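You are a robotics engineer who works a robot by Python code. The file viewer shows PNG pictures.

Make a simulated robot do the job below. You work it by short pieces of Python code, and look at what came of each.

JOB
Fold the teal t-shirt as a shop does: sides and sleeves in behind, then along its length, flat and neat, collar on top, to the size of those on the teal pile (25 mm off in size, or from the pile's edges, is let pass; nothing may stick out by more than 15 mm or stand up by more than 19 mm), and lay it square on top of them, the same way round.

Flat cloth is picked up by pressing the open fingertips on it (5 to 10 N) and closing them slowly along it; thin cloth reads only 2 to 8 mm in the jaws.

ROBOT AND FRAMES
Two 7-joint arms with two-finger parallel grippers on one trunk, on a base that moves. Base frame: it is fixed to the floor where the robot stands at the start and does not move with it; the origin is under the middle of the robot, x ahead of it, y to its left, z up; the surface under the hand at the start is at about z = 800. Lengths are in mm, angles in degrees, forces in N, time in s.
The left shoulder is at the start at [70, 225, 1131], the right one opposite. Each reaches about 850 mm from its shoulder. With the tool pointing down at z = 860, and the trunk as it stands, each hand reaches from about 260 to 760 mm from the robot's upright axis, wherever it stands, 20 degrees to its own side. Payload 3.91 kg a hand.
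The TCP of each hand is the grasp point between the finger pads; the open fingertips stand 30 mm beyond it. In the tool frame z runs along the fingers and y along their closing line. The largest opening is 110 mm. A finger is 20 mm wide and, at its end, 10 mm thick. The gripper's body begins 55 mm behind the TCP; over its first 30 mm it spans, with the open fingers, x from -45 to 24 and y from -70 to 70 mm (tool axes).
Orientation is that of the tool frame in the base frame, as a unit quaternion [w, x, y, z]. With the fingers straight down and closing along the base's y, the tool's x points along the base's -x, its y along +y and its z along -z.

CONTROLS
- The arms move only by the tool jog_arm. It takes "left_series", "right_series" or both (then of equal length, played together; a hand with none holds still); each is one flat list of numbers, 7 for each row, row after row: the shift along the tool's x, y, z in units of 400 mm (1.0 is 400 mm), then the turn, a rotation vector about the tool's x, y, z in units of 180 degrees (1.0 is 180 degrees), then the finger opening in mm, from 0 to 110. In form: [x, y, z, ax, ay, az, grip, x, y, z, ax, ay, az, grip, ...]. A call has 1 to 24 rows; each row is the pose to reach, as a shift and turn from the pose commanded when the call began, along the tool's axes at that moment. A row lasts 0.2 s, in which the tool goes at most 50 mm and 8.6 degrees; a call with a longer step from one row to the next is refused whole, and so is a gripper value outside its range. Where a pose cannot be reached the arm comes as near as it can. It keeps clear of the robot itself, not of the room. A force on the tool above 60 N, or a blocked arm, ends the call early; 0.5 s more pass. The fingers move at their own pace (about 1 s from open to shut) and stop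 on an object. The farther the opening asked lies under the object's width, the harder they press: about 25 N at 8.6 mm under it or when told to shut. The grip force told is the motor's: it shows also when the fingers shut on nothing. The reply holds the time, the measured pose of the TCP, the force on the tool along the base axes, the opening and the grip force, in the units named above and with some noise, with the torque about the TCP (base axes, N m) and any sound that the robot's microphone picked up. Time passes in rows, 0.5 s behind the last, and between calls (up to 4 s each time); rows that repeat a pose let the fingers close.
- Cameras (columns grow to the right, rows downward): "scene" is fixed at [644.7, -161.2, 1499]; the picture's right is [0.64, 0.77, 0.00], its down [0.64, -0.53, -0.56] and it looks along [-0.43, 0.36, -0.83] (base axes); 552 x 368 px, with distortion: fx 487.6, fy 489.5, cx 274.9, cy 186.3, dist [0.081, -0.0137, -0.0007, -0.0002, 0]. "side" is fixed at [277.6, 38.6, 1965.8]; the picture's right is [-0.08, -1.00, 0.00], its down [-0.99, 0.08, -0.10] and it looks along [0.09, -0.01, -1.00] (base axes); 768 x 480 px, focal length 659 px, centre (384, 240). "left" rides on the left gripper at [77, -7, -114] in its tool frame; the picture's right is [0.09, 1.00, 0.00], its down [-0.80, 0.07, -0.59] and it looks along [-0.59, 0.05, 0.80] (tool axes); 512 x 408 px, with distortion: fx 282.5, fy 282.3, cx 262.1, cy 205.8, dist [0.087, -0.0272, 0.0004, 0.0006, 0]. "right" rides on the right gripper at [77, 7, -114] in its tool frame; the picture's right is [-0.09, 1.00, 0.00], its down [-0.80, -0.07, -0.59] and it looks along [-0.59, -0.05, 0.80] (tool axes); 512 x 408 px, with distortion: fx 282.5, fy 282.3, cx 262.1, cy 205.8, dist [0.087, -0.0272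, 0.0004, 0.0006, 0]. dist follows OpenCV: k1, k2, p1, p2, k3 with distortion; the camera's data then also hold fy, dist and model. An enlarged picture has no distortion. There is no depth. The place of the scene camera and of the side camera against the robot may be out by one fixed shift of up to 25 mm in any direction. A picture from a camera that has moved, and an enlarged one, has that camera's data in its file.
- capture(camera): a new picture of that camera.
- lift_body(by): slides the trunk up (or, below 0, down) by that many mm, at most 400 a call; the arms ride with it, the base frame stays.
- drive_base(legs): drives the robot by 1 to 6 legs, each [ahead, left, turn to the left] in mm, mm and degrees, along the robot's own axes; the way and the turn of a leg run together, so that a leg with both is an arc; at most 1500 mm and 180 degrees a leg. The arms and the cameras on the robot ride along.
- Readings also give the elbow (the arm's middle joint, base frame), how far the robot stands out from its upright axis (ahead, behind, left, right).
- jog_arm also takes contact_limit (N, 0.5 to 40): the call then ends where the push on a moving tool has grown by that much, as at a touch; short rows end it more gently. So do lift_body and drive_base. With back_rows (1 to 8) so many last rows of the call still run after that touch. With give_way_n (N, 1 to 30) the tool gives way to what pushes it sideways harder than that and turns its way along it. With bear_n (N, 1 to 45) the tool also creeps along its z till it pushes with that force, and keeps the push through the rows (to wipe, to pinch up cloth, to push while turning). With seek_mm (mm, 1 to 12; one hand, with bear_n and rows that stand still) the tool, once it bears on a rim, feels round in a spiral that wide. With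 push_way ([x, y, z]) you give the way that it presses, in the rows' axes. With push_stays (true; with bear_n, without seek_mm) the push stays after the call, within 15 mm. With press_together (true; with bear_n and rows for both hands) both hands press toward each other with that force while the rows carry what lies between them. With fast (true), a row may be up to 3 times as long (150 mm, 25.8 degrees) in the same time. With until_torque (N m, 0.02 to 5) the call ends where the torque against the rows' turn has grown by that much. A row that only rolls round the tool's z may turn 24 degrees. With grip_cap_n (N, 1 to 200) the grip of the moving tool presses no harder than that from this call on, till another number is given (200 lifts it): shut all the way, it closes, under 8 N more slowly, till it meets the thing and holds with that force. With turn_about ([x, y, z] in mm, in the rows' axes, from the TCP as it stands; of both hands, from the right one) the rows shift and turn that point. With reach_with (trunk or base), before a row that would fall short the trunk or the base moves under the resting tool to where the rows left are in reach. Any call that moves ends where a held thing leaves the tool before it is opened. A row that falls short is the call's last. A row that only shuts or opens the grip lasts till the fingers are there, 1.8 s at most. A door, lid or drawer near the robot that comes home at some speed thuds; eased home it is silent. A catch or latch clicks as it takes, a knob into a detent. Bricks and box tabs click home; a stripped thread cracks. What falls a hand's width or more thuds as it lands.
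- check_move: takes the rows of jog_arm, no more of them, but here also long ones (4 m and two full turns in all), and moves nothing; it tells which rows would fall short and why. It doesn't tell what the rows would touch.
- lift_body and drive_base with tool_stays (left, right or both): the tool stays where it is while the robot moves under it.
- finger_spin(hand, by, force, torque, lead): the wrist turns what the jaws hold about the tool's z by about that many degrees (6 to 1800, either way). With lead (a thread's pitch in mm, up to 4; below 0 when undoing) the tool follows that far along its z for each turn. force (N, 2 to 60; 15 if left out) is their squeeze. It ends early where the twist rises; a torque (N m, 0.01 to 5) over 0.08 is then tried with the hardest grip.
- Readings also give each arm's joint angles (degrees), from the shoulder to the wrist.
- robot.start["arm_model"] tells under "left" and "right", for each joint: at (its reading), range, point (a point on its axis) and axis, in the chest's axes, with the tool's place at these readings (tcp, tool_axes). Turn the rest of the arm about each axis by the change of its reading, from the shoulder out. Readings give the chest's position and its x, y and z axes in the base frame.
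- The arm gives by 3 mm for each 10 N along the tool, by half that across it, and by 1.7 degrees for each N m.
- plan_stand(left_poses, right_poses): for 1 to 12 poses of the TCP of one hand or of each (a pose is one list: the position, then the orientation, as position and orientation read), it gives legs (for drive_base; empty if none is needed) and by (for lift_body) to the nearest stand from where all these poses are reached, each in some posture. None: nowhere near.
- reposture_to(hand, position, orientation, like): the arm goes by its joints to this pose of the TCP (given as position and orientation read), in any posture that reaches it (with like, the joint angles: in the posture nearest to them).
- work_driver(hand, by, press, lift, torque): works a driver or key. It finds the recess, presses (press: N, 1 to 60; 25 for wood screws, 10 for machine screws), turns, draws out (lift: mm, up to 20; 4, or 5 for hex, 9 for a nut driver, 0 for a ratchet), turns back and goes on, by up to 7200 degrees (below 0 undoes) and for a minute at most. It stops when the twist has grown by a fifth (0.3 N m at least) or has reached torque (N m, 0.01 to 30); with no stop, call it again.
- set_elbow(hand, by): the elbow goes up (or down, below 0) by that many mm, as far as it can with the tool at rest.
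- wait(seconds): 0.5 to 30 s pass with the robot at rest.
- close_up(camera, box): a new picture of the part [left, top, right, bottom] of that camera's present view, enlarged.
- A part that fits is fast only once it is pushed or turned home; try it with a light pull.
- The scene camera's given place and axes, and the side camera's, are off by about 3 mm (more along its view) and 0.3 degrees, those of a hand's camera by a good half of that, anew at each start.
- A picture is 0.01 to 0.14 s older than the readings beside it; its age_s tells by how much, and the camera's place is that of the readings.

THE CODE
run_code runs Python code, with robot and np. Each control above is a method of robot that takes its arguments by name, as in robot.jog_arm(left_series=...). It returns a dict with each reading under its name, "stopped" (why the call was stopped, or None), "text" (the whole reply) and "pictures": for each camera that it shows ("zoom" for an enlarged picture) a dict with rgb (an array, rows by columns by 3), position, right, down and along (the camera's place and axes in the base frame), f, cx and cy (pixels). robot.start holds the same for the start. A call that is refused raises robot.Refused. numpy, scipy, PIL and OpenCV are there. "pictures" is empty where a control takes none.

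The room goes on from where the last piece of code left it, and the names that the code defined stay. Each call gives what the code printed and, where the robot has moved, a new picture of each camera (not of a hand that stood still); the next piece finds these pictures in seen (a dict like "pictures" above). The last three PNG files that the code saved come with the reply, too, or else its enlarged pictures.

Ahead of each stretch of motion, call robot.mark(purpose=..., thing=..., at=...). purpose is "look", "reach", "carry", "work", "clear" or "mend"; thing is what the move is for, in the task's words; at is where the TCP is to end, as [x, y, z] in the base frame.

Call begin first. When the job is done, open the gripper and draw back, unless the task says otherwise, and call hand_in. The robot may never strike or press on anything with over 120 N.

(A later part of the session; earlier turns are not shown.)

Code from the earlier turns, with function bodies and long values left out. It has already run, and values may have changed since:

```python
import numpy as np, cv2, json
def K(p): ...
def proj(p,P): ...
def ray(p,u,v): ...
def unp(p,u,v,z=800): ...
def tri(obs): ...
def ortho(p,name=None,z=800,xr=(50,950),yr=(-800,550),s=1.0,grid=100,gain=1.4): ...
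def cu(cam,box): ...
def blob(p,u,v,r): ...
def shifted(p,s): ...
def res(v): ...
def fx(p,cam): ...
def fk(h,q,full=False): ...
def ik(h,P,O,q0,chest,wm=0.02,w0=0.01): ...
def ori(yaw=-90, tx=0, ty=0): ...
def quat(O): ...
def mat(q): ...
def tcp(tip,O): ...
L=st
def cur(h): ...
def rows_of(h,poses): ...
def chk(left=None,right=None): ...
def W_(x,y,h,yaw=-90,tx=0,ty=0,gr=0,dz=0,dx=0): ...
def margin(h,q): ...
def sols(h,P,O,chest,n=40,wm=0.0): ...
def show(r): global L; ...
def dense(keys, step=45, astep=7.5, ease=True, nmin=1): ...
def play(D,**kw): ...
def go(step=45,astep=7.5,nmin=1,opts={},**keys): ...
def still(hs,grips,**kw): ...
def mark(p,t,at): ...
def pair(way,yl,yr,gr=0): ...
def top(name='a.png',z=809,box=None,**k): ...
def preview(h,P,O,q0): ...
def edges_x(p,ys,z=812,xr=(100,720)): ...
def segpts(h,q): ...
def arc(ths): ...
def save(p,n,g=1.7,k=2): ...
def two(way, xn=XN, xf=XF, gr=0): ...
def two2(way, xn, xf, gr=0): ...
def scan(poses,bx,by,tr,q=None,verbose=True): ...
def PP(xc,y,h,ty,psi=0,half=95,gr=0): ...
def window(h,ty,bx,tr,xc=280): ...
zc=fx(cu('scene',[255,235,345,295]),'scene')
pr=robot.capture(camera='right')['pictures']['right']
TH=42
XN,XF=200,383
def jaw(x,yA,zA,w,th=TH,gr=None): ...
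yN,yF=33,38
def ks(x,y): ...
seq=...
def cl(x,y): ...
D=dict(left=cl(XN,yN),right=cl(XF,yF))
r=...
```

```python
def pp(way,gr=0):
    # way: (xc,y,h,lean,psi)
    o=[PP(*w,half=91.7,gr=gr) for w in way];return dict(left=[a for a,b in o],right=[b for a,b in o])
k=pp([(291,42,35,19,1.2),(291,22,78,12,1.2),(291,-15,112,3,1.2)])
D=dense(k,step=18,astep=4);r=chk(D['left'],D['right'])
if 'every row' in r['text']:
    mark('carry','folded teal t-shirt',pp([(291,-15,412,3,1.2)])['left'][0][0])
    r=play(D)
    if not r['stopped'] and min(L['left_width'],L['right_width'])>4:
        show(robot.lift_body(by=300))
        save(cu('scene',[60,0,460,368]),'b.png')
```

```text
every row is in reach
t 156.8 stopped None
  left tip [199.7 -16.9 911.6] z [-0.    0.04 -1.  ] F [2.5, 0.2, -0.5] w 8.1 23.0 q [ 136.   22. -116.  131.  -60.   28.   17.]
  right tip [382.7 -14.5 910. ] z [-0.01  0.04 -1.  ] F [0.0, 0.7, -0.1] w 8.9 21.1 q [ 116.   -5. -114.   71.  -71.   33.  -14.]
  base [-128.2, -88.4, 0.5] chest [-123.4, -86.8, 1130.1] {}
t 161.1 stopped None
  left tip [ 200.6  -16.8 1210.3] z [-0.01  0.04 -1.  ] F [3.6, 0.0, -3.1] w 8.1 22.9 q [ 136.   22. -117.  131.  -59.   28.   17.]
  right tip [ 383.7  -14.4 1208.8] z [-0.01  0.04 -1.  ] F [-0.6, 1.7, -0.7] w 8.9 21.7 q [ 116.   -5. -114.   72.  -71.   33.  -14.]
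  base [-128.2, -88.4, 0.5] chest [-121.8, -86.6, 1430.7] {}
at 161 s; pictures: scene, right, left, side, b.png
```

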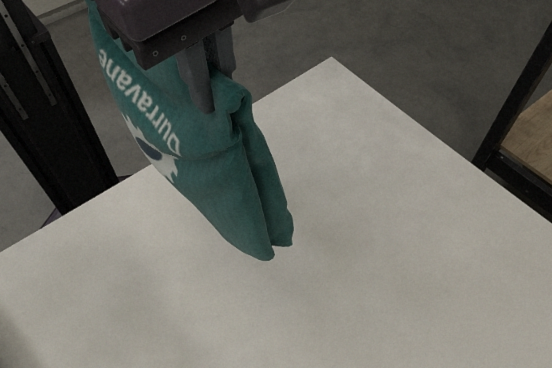

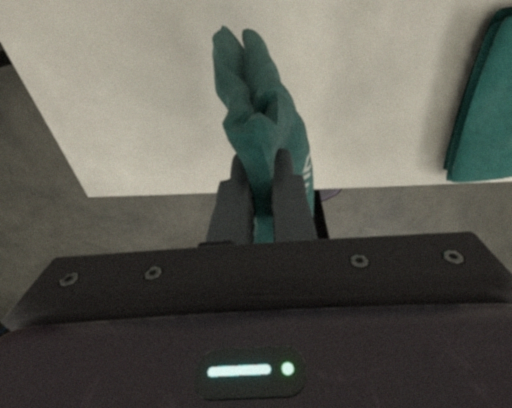

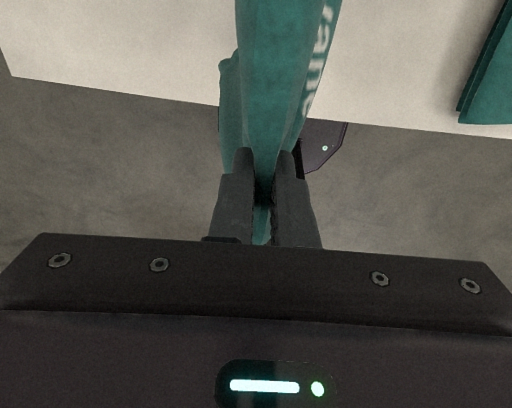

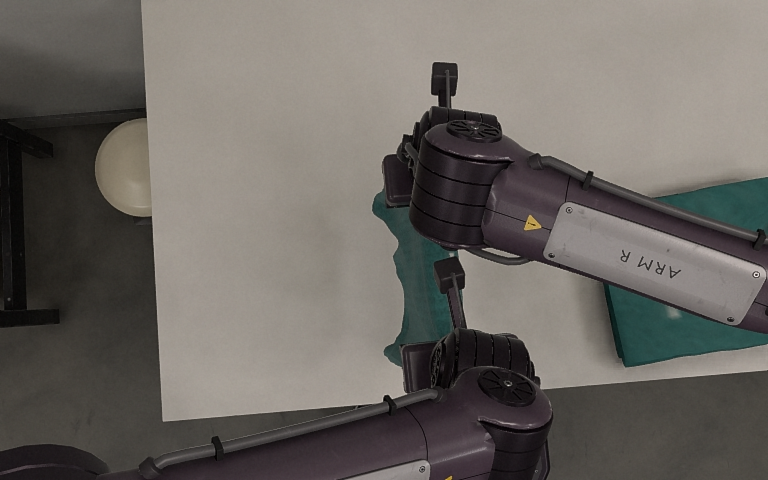

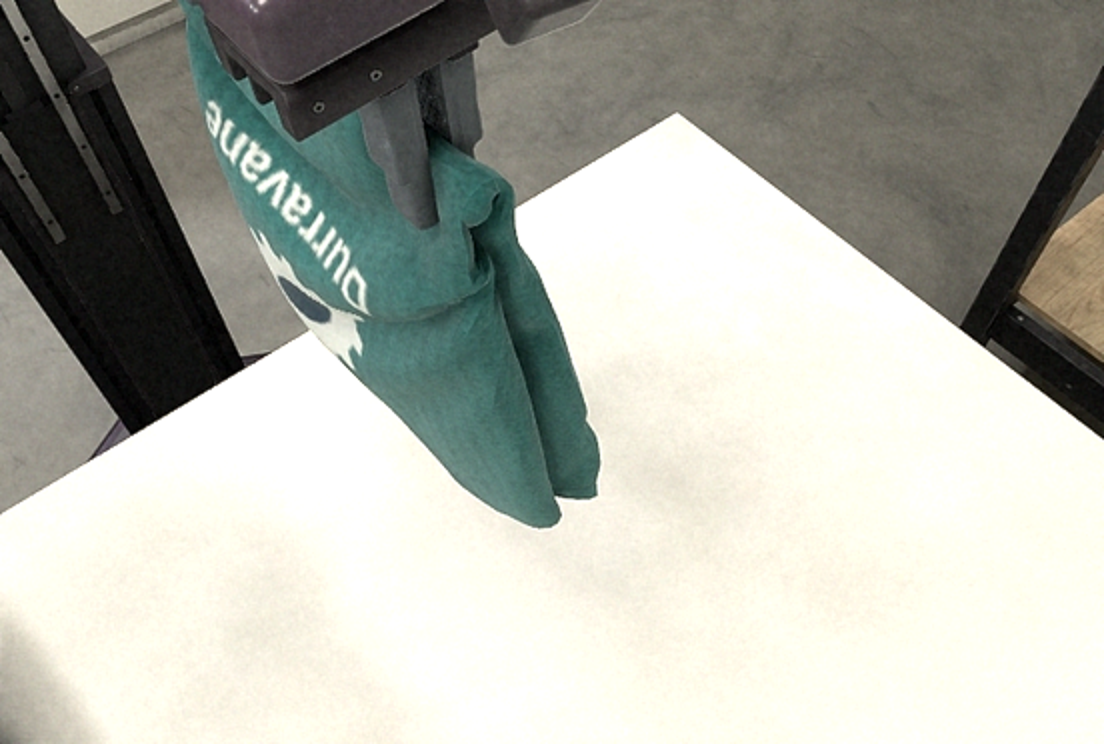

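```python
pr=robot.capture(camera='right')['pictures']['right'];pl=robot.capture(camera='left')['pictures']['left']
sc=fx(robot.capture(camera='scene')['pictures']['scene'],'scene');sd=fx(robot.capture(camera='side')['pictures']['side'],'side')
print('hem far',tri([(pr,223,26),(sc,292,246)]))
print('shoulder far',tri([(pr,247,29),(sc,268,261)]))
save(cu('right',[170,0,350,200]),'a.png',k=1.5);save(cu('left',[170,0,370,200]),'b.png',k=1.5)
ortho(fx(cu('side',[340,170,500,400]),'side'),'c.png',z=890,xr=(100,480),yr=(-150,150),s=2,grid=50);
```

```text
hem far (array([429.81631392,  39.7191314 , 962.68673532]), [array([-0.6, -0.4]), array([-0.6,  0.1])])
shoulder far (array([421.89430132,  11.41975988, 945.75401581]), [array([1.7, 1.2]), array([ 1.9, -0.2])])
at 161 s; pictures: a.png, b.png, c.png
```

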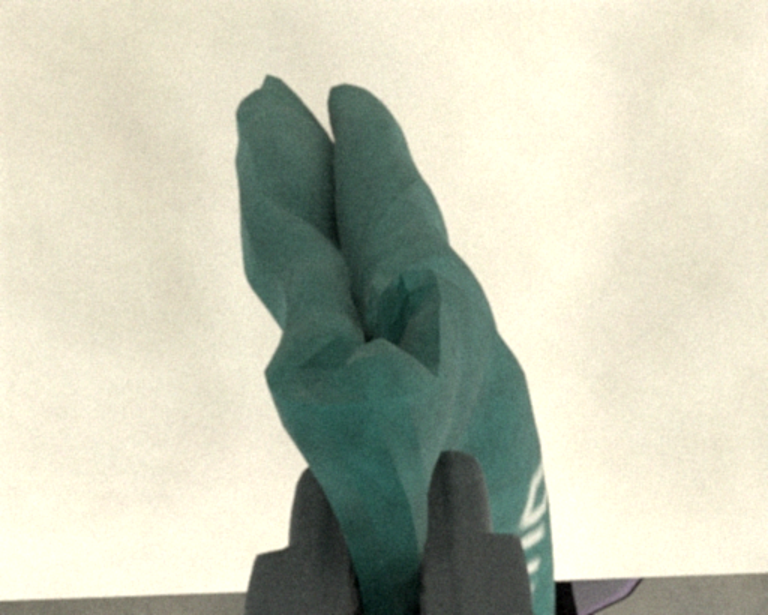

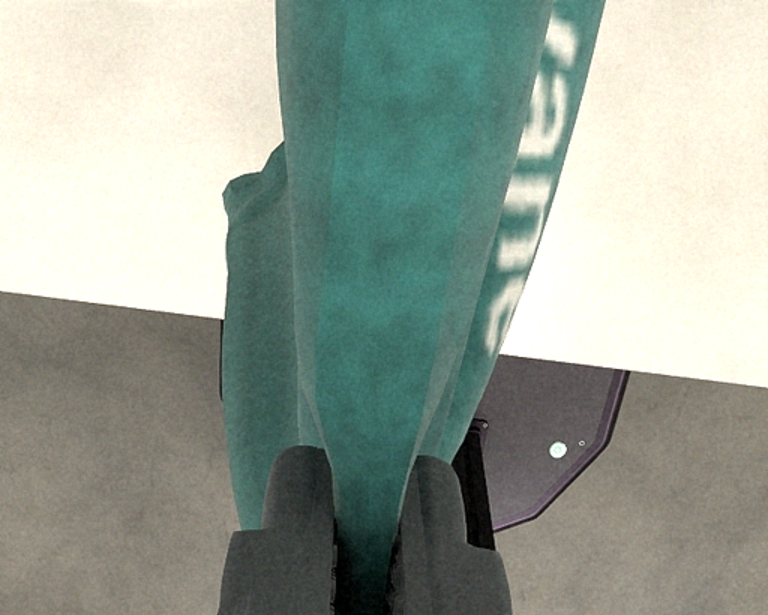

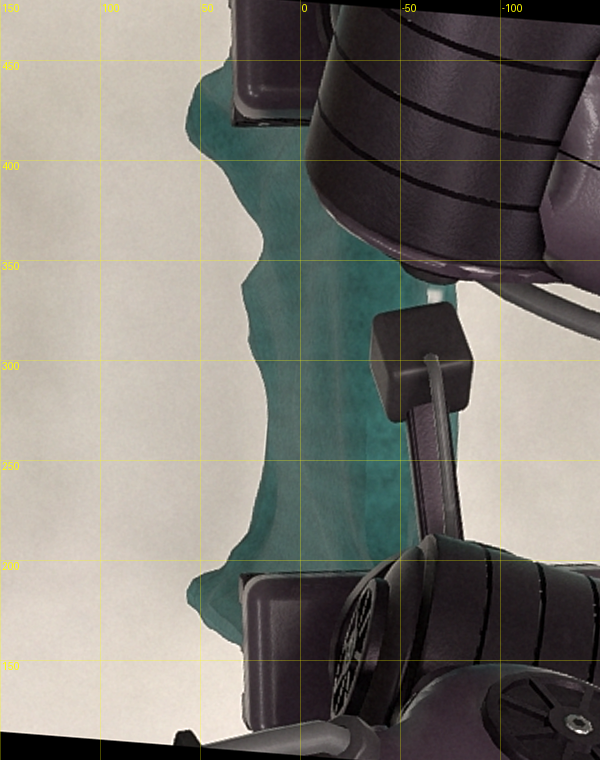

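```python
def xc(y): return 260+0.086*(-y-345)
def lp(way,dy=0,dx=0,psi=4,gr=0): return pp([(xc(y)+dx,y+dy,h,ty,psi) for y,h,ty in way],gr=gr)
s0=[(-560,410,-5),(-700,400,-16),(-770,365,-20),(-778,325,-20)]
s1=[(-745,314,-20),(-690,303,-20),(-620,272,-20),(-560,222,-20)]
s2=[(-500,170,-23),(-440,118,-27),(-400,84,-30),(-384,68,-30)]
a_=lp(s0+s1,dy=440);D=dense(a_,step=49);print(len(D['left']));r1=chk(D['left'],D['right'])
b_=lp([s1[-1]]+s2,dy=230);r2=chk(b_['left'],b_['right'])
if 'every row' in r1['text'] and 'every row' in r2['text']:
    mark('carry','folded teal t-shirt',lp(s2)['left'][-1][0])
    show(robot.drive_base(legs=[[-4,-440,0]]))
```

```text
15
every row is in reach
right hand would fall short: row 4 (row 4: the arm would meet the robot's body; short by 3.0 mm and 0.0 degrees; another posture of the arm reaches the last pose; with reach_with the robot looks for a place from which the rows are in reach)
at 161 s; pictures: scene, side
```

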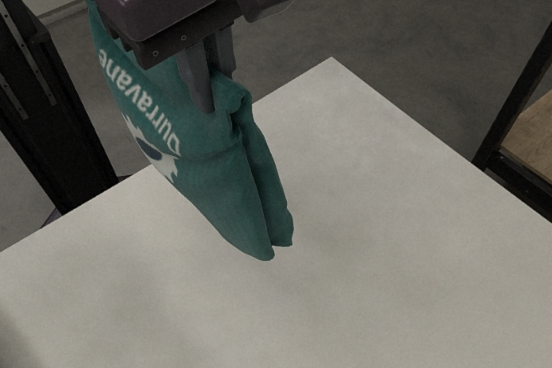

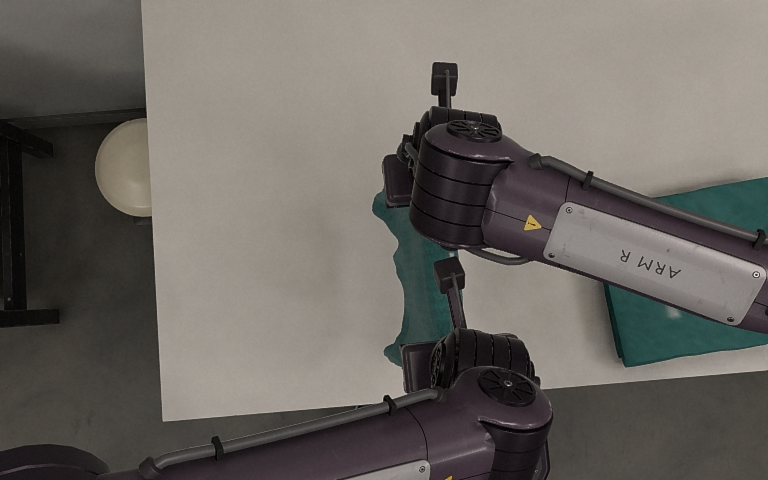

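```python
s1=[(-745,314,-20),(-690,303,-20),(-620,272,-20),(-540,205,-20)]
a_=lp(s0+s1,dy=440);D=dense(a_,step=49);r1=chk(D['left'],D['right'])
for dy in (200,180):
    b_=lp([(-540,205,-22)]+s2+[(-340,100,-28),(-325,140,-20)],dy=dy);r2=chk(b_['left'],b_['right'])
```

```text
every row is in reach
right hand would fall short: row 6 (row 6: the arm would meet the robot's body; short by 17.0 mm and 1.0 degrees; another posture of the arm reaches the last pose; with reach_with the robot looks for a place from which the rows are in reach)
left hand would fall short: row 1 (row 1: the arm would meet the robot's body; short by 11.0 mm and 1.0 degrees; another posture of the arm reaches the last pose; with reach_with the robot looks for a place from which the rows are in reach)
at 161 s; pictures: scene, side
```

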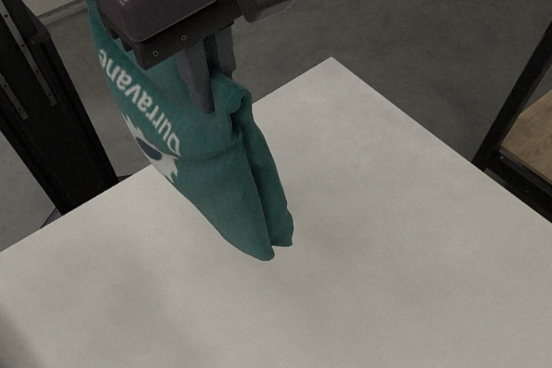

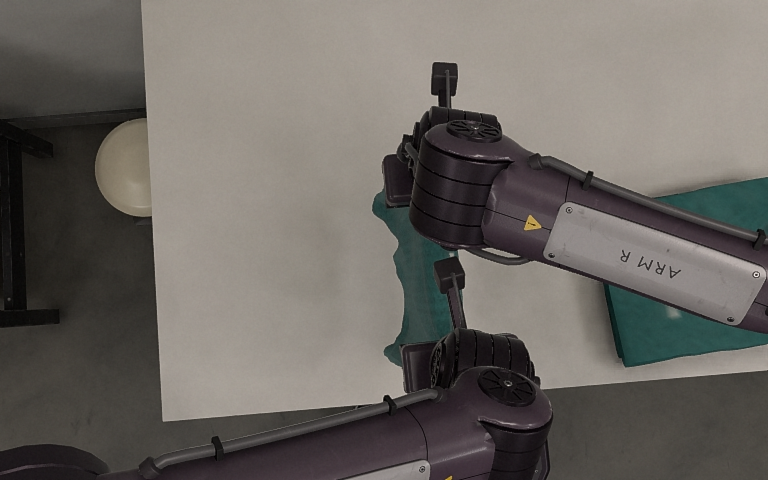

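```python
s2=[(-490,160,-24),(-440,118,-25),(-400,84,-25),(-384,68,-25)]
for dy,dx in ((195,0),(195,20),(205,20)):
    b_=lp([(-540,205,-24)]+s2+[(-362,112,-25),(-355,150,-15)],dy=dy,dx=dx);r2=chk(b_['left'],b_['right'])
```

```text
every row is in reach
every row is in reach
every row is in reach
at 161 s; pictures: scene, side
```

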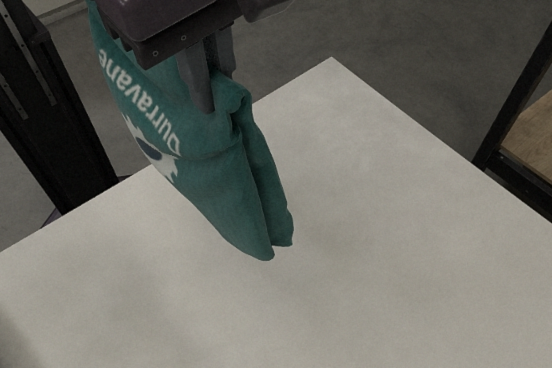

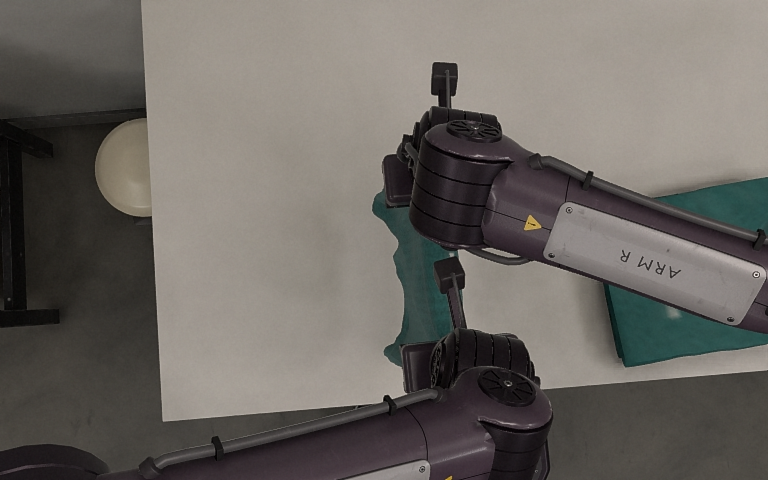

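```python
mark('carry','folded teal t-shirt',lp(s2)['left'][-1][0])
r=show(robot.drive_base(legs=[[-4,-440,0]]))
PL1=robot.capture(camera='left')['pictures']['left'];PR1=robot.capture(camera='right')['pictures']['right']
if not r['stopped']:
    D=dense(lp(s0),step=30,astep=4);D1=dense(lp(s0+s1),step=49)
    r=chk(D1['left'],D1['right'])
    if 'every row' in r['text']: play(D)
ortho(PR1,'a.png',z=848,xr=(80,520),yr=(-800,-250),s=1.6,grid=50,gain=1.3);
```

```text
t 164.8 stopped None
  left tip [ 198.4 -459.5 1210.9] z [-0.    0.05 -1.  ] F [2.8, 0.2, -1.0] w 8.1 23.0 q [ 136.   22. -116.  131.  -59.   28.   17.]
  right tip [ 381.4 -457.4 1209.9] z [-0.01  0.04 -1.  ] F [-1.0, 2.5, -0.4] w 8.9 21.4 q [ 116.   -4. -114.   72.  -71.   33.  -14.]
  base [-131.5, -528.1, 0.6] chest [-123.9, -529.6, 1430.7] {}
every row is in reach
t 169.9 stopped None
  left tip [ 205.7 -784.  1127.4] z [ 0.02 -0.34 -0.94] F [0.1, -0.3, -0.1] w 8.0 22.6 q [ 110.  -19. -111.   89.  -44.   11.   28.]
  right tip [ 389.2 -770.3 1127.7] z [ 0.03 -0.34 -0.94] F [-0.3, 1.7, -0.4] w 8.8 21.5 q [ 119.   20. -138.   94.  -70.   15.  -29.]
  base [-131.5, -528.1, 0.6] chest [-123.6, -531.8, 1431.2] {}
at 170 s; pictures: scene, right, left, side, a.png
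```

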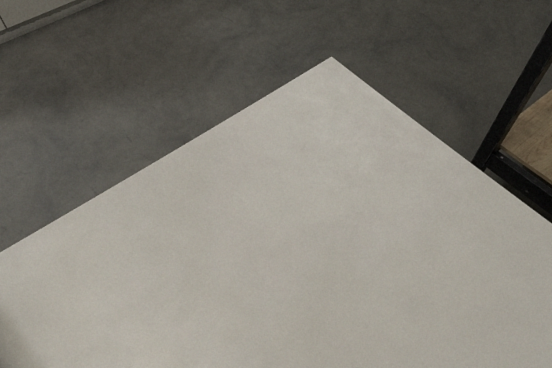

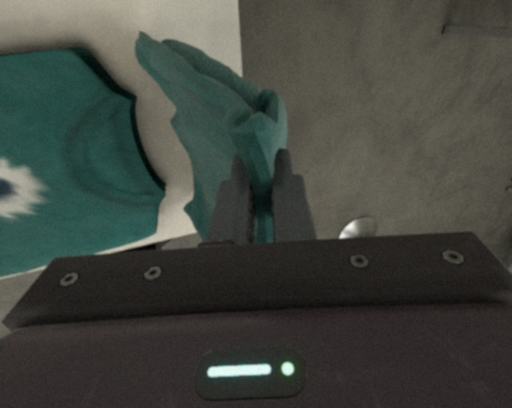

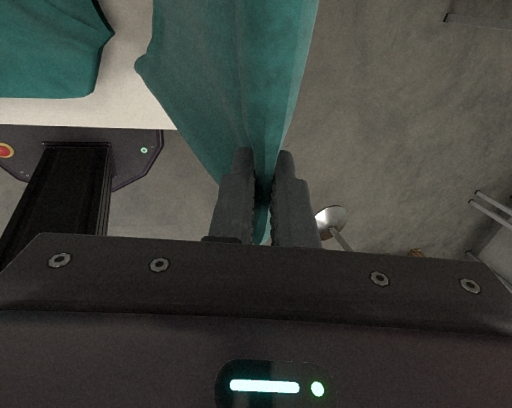

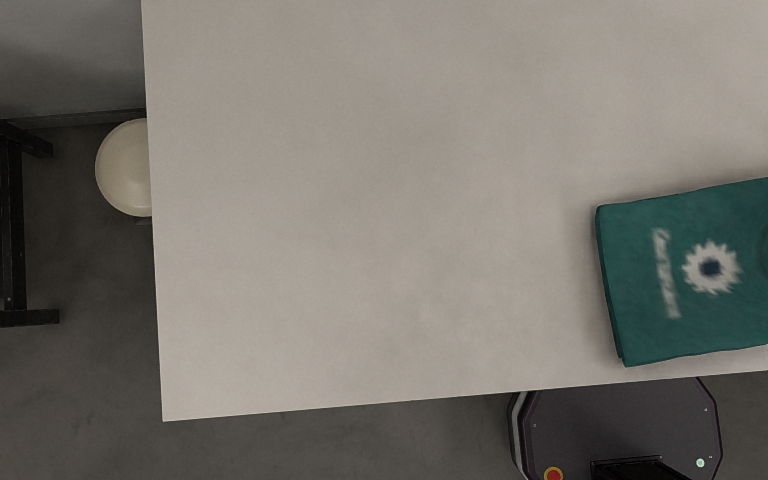

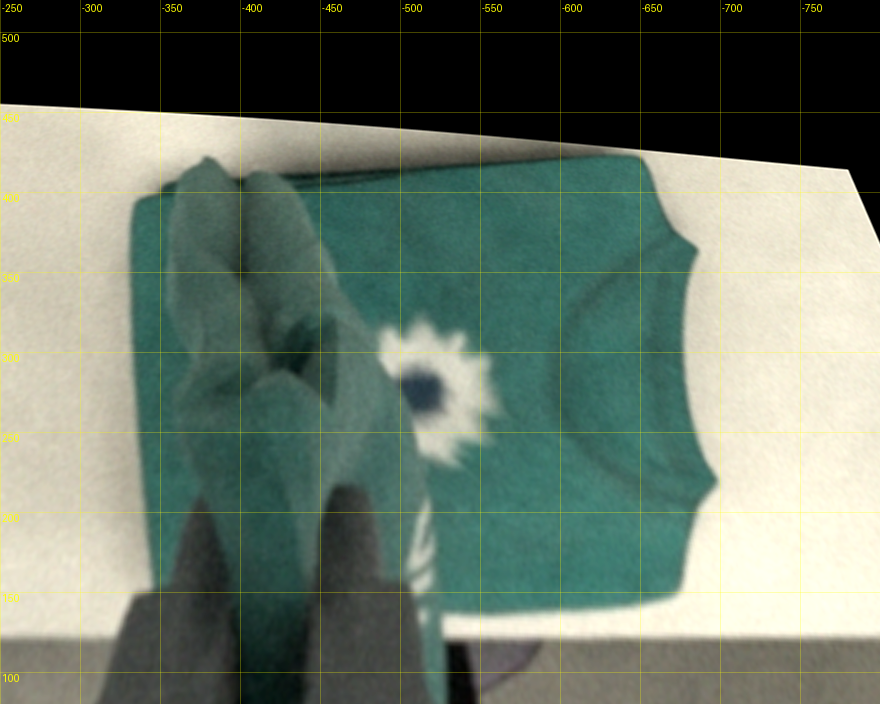

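```python
zl=cu('left',[70,0,230,130]);save(zl,'a.png',k=1.5)
zr=cu('right',[110,10,300,250]);save(zr,'b.png',k=2)
pr=robot.capture(camera='right')['pictures']['right'];pl=robot.capture(camera='left')['pictures']['left']
print(tri([(pl,135,66),(pr,184,209)]))
print('pile collar tip',tri([(pl,115,35),(pr,165,189)]))
for z in(840,860,880): print(z,np.round(unp(pr,141,32,z)),np.round(unp(pl,135,66,z)),np.round(unp(pr,171,121,z)))
```

```text
(array([ 194.0589678 , -721.47907272,  863.48847759]), [array([0.8, 0.1]), array([-0.5,  0.1])])
pile collar tip (array([ 217.41614047, -701.3691722 ,  828.10811405]), [array([-1.3, -0.2]), array([ 0.9, -0.2])])
840 [ 436. -721.  840.] [ 189. -721.  840.] [ 331. -732.  840.]
860 [ 437. -721.  860.] [ 193. -721.  860.] [ 337. -732.  860.]
880 [ 439. -721.  880.] [ 198. -721.  880.] [ 343. -731.  880.]
at 172 s; pictures: a.png, b.png
```

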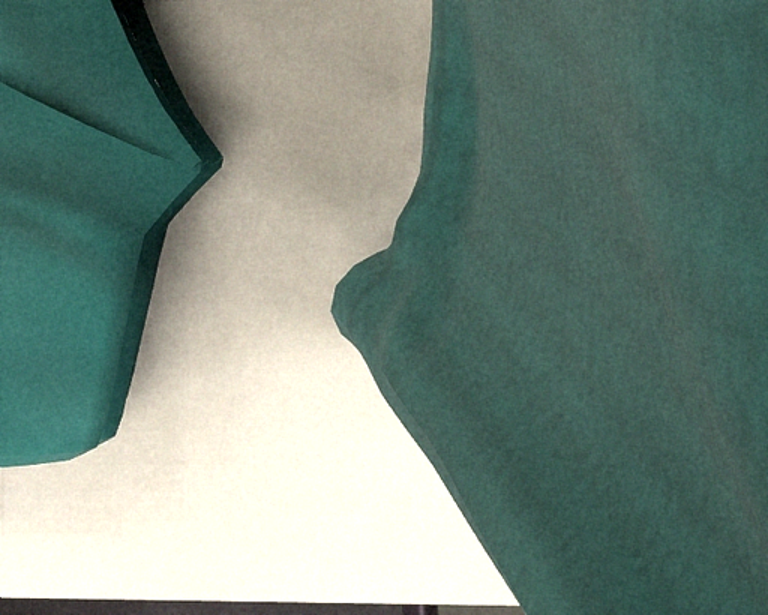

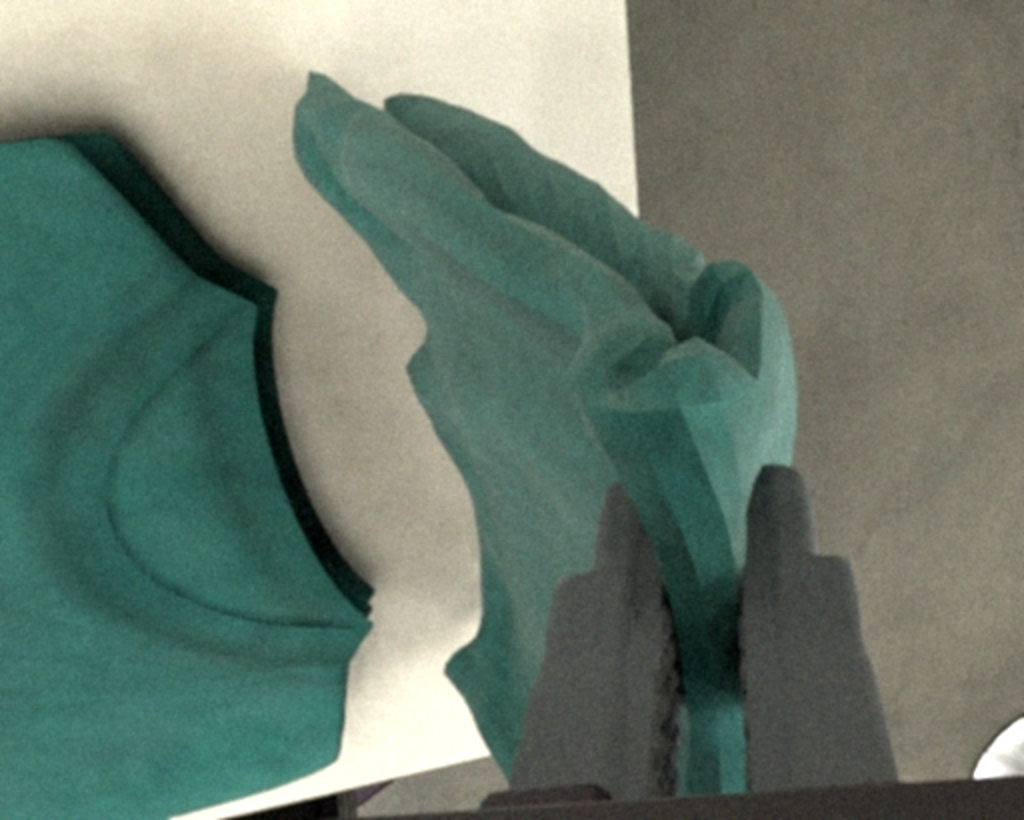

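```python
s1=[(-758,298,-20),(-735,287,-20),(-690,282,-20),(-620,256,-20),(-540,198,-22)]
D=dense(lp(s1),step=15,astep=4);print(len(D['left']))
r=chk(D['left'][:24],D['right'][:24])
if 'every row' in r['text']:
    play(D)
    save(cu('right',[150,0,512,260]),'a.png',k=2,g=1.4);save(cu('left',[150,0,512,260]),'b.png',k=2)
```

```text
19
every row is in reach
t 177.0 stopped None
  left tip [ 184.4 -547.1  998.7] z [ 0.03 -0.37 -0.93] F [1.4, -0.5, -1.5] w 8.0 22.7 q [  94.   22. -128.  121.  -33.  -16.    0.]
  right tip [ 367.1 -531.5 1000.2] z [ 0.03 -0.37 -0.93] F [0.0, 0.2, 1.0] w 8.8 21.2 q [  91.  -20. -132.   55.  -76.   17.  -19.]
  base [-131.5, -528.1, 0.6] chest [-123.8, -528.3, 1425.7] {}
at 177 s; pictures: scene, right, left, side, a.png, b.png
```

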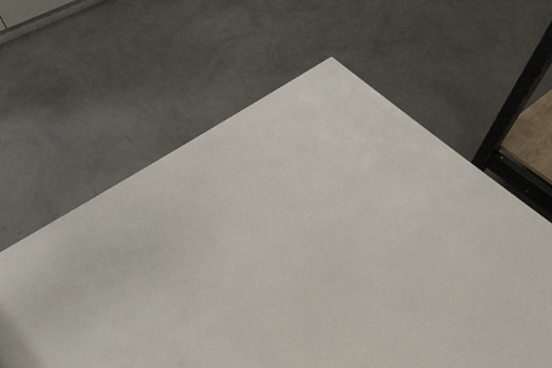

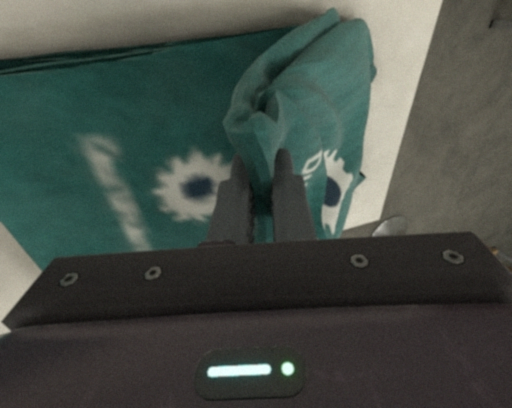

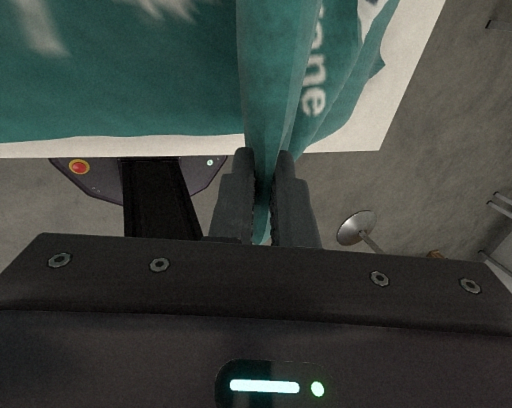

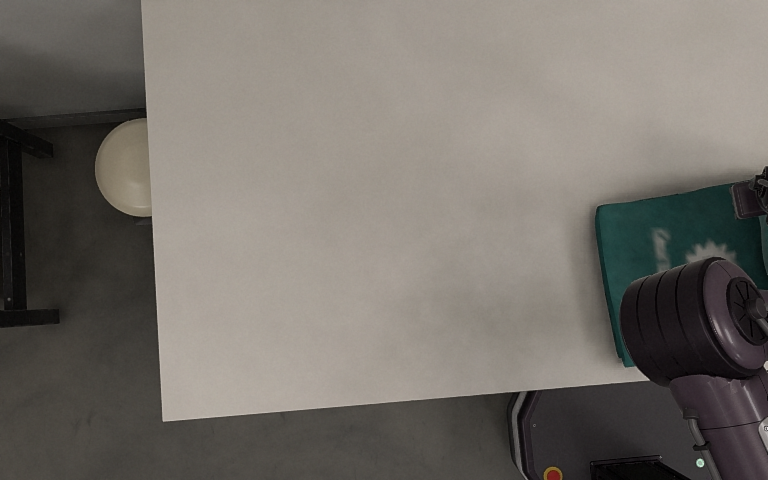

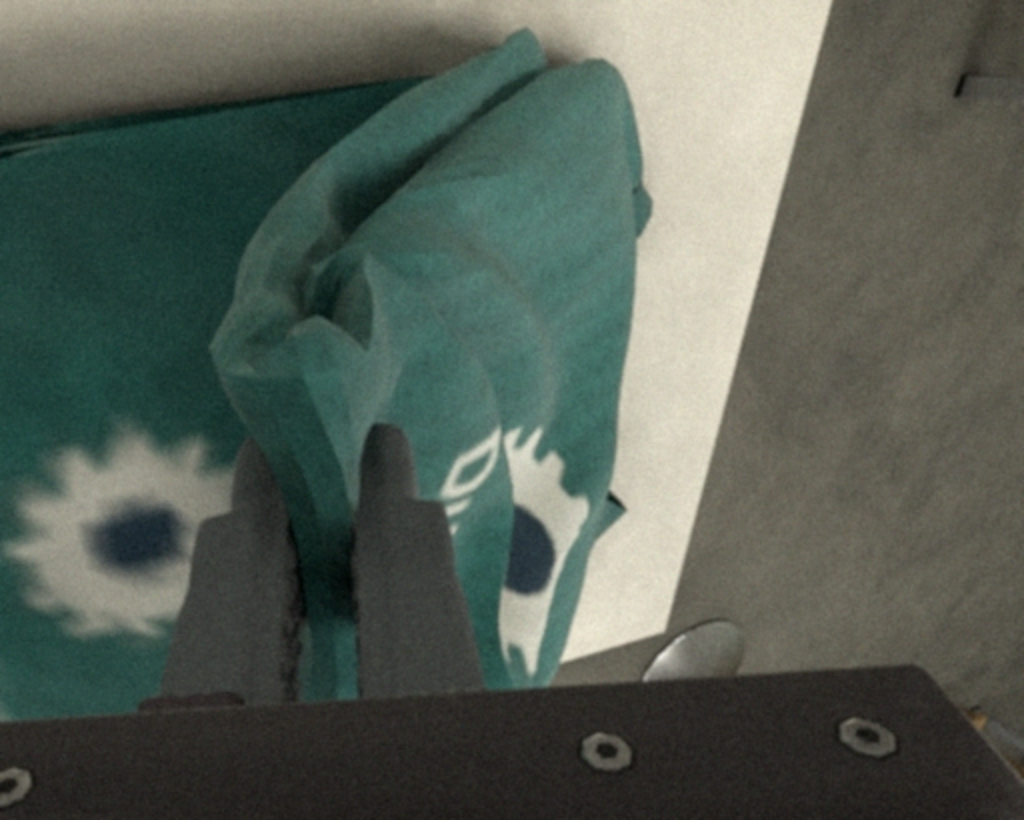

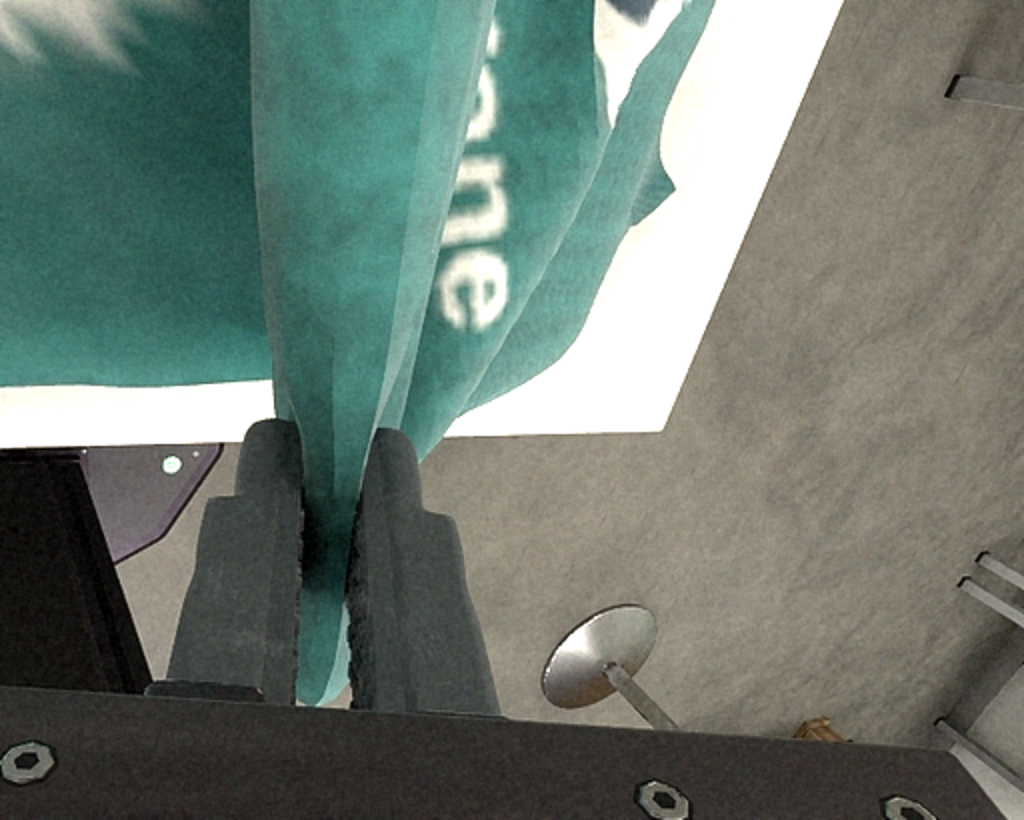

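```python
pr=robot.capture(camera='right')['pictures']['right'];pl=robot.capture(camera='left')['pictures']['left']
for z in (845,865):
    print(z,'hem far',np.round(unp(pr,335,9,z)),'sh far',np.round(unp(pr,365,20,z)),'collar far',np.round(unp(pr,377,72,z)),'collar near',np.round(unp(pl,386,65,z)),'sh near',np.round(unp(pl,349,122,z)))
print(tri([(pl,386,65),(pr,367,177)]))
mark('carry','folded teal t-shirt',lp(s2)['left'][-1][0])
r=show(robot.drive_base(legs=[[-14,238,0]],tool_stays='both'))
D=dense(lp(s2),step=15,astep=4);r=chk(D['left'],D['right'])
```

```text
845 hem far [ 434. -670.  845.] sh far [ 424. -707.  845.] collar far [ 373. -737.  845.] collar near [ 222. -759.  845.] sh near [ 155. -734.  845.]
865 hem far [ 435. -657.  865.] sh far [ 425. -691.  865.] collar far [ 378. -719.  865.] collar near [ 224. -739.  865.] sh near [ 162. -717.  865.]
(array([ 219.96494785, -771.01226062,  831.77299968]), [array([-0.3, -0.1]), array([0.2, 0. ])])
t 182.4 stopped None
  left tip [ 184.4 -548.8  997.8] z [ 0.03 -0.38 -0.93] F [2.6, 0.4, -1.3] w 8.0 23.6 q [  84.  -18. -115.   80.  -45.   -7.   11.]
  right tip [ 367.6 -533.6  999.3] z [ 0.03 -0.38 -0.93] F [-1.1, 1.9, -0.3] w 8.8 21.0 q [ 100.   16. -138.   84.  -65.    4.  -28.]
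  base [-144.7, -291.8, 0.4] chest [-138.6, -293.5, 1426.2] {}
every row is in reach
at 183 s; pictures: scene, side
```

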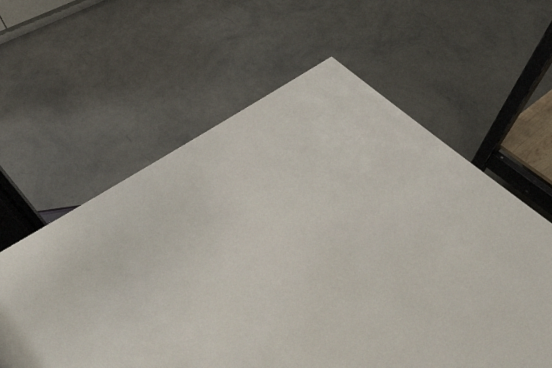

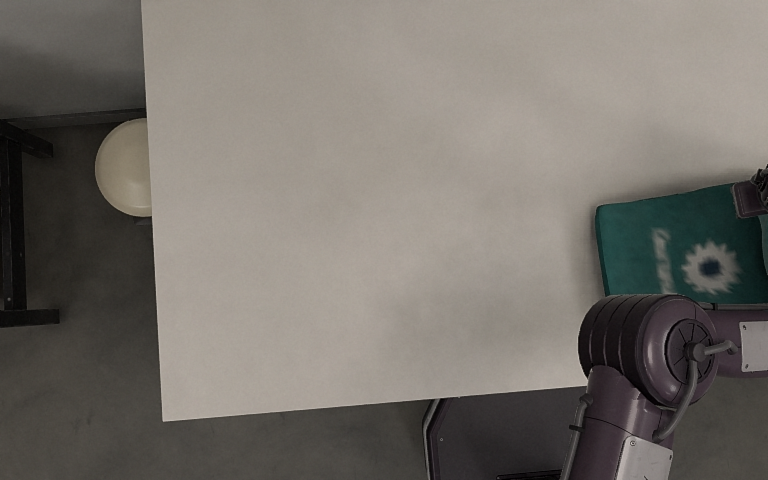

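```python
s2a=[(-490,160,-24),(-440,118,-25),(-398,82,-25)]
D=dense(lp(s2a),step=14,astep=4);r=chk(D['left'],D['right'])
if 'every row' in r['text']:
    mark('carry','folded teal t-shirt',lp(s2)['left'][-1][0])
    r=play(D)
    pr=robot.capture(camera='right')['pictures']['right'];pl=robot.capture(camera='left')['pictures']['left']
    ortho(pr,'a.png',z=862,xr=(80,480),yr=(-780,-280),s=2,grid=50,gain=1.4)
    ortho(pl,'b.png',z=862,xr=(80,480),yr=(-780,-280),s=2,grid=50,gain=1.6)
```

```text
every row is in reach
t 186.5 stopped None
  left tip [ 173.5 -402.3  884.2] z [ 0.03 -0.43 -0.9 ] F [-0.2, 0.2, 0.7] w 8.2 23.2 q [  71.    7. -126.   93.  -25.  -18.  -10.]
  right tip [ 355.9 -390.8  884.4] z [ 0.03 -0.42 -0.91] F [0.4, 1.3, 2.2] w 8.9 21.6 q [  73.  -10. -131.   45.  -72.   -0.  -30.]
  base [-144.7, -292.0, 0.4] chest [-138.9, -291.1, 1426.3] {}
at 187 s; pictures: scene, right, left, side, a.png, b.png
```

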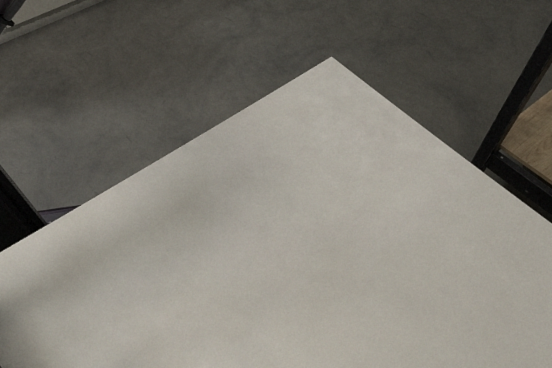

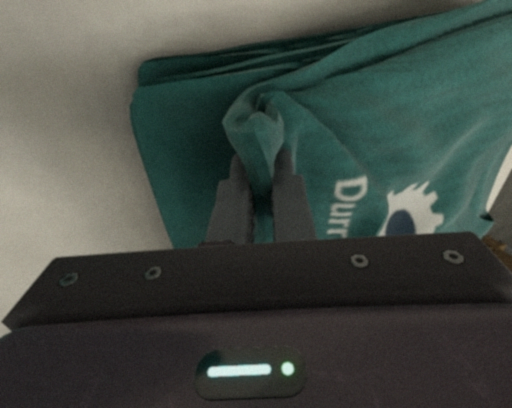

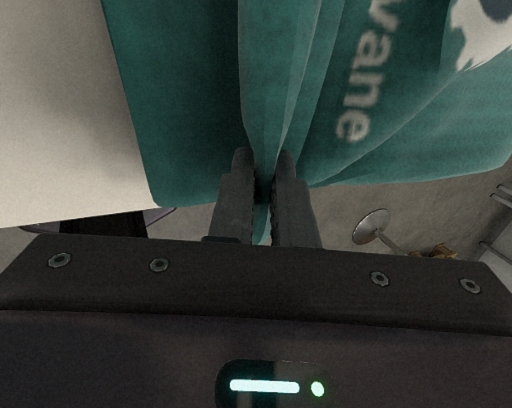

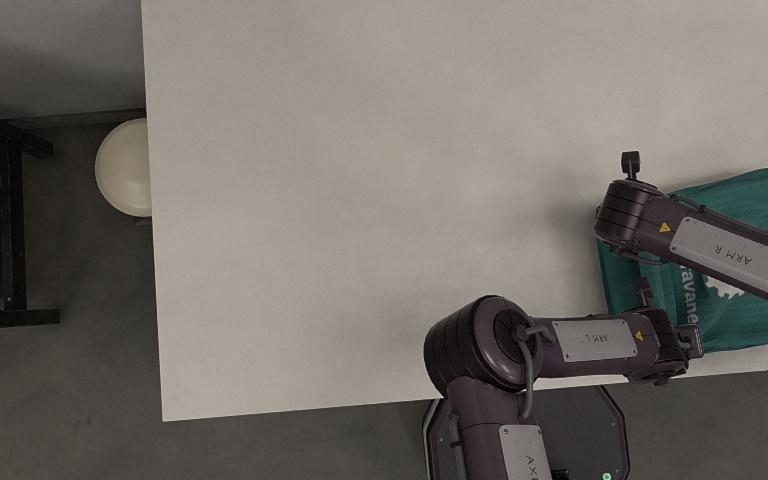

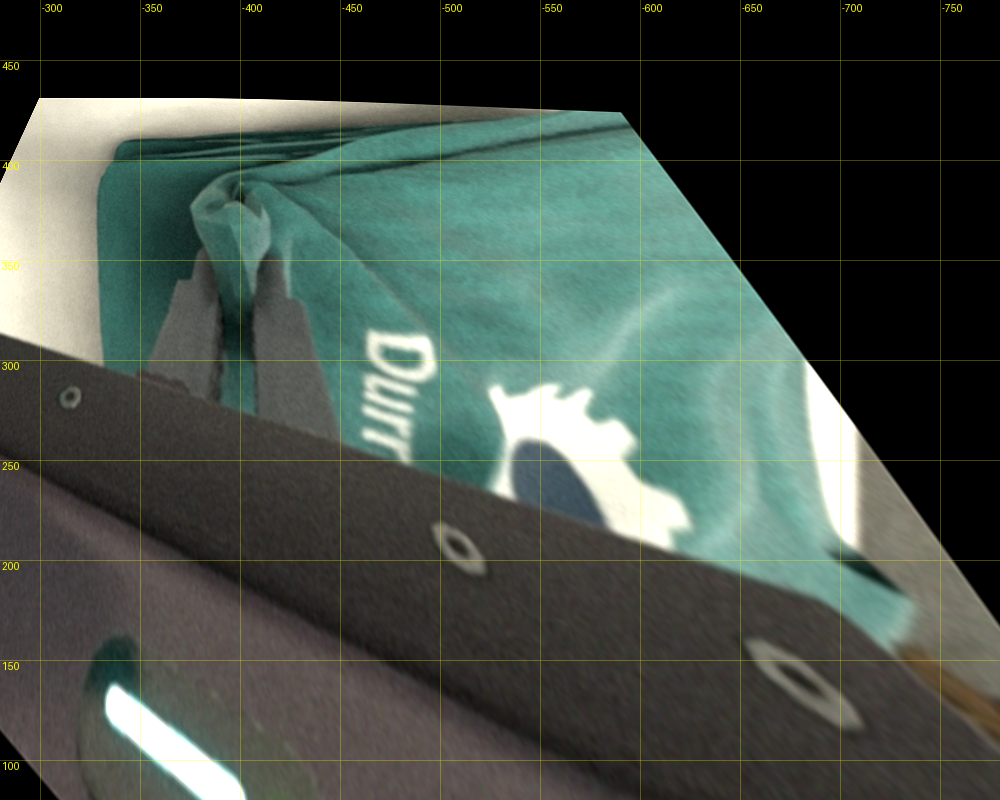

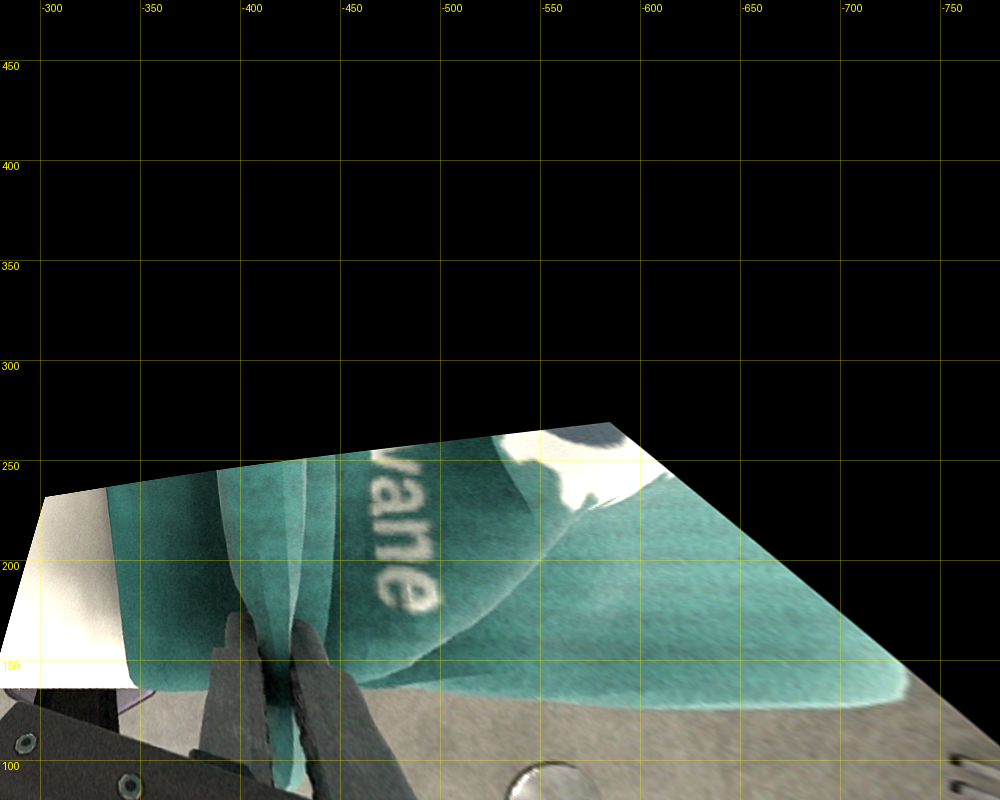

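```python
zs4=fx(cu('side',[590,150,768,380]),'side');ortho(zs4,'a.png',z=858,xr=(80,480),yr=(-660,-280),s=2,grid=50,gain=1.7)
zr=cu('right',[250,0,512,250]);save(zr,'b.png',k=2,g=1.5)
zl=cu('left',[260,0,512,220]);save(zl,'c.png',k=2,g=1.7)
```

```text
at 187 s; pictures: a.png, b.png, c.png
```

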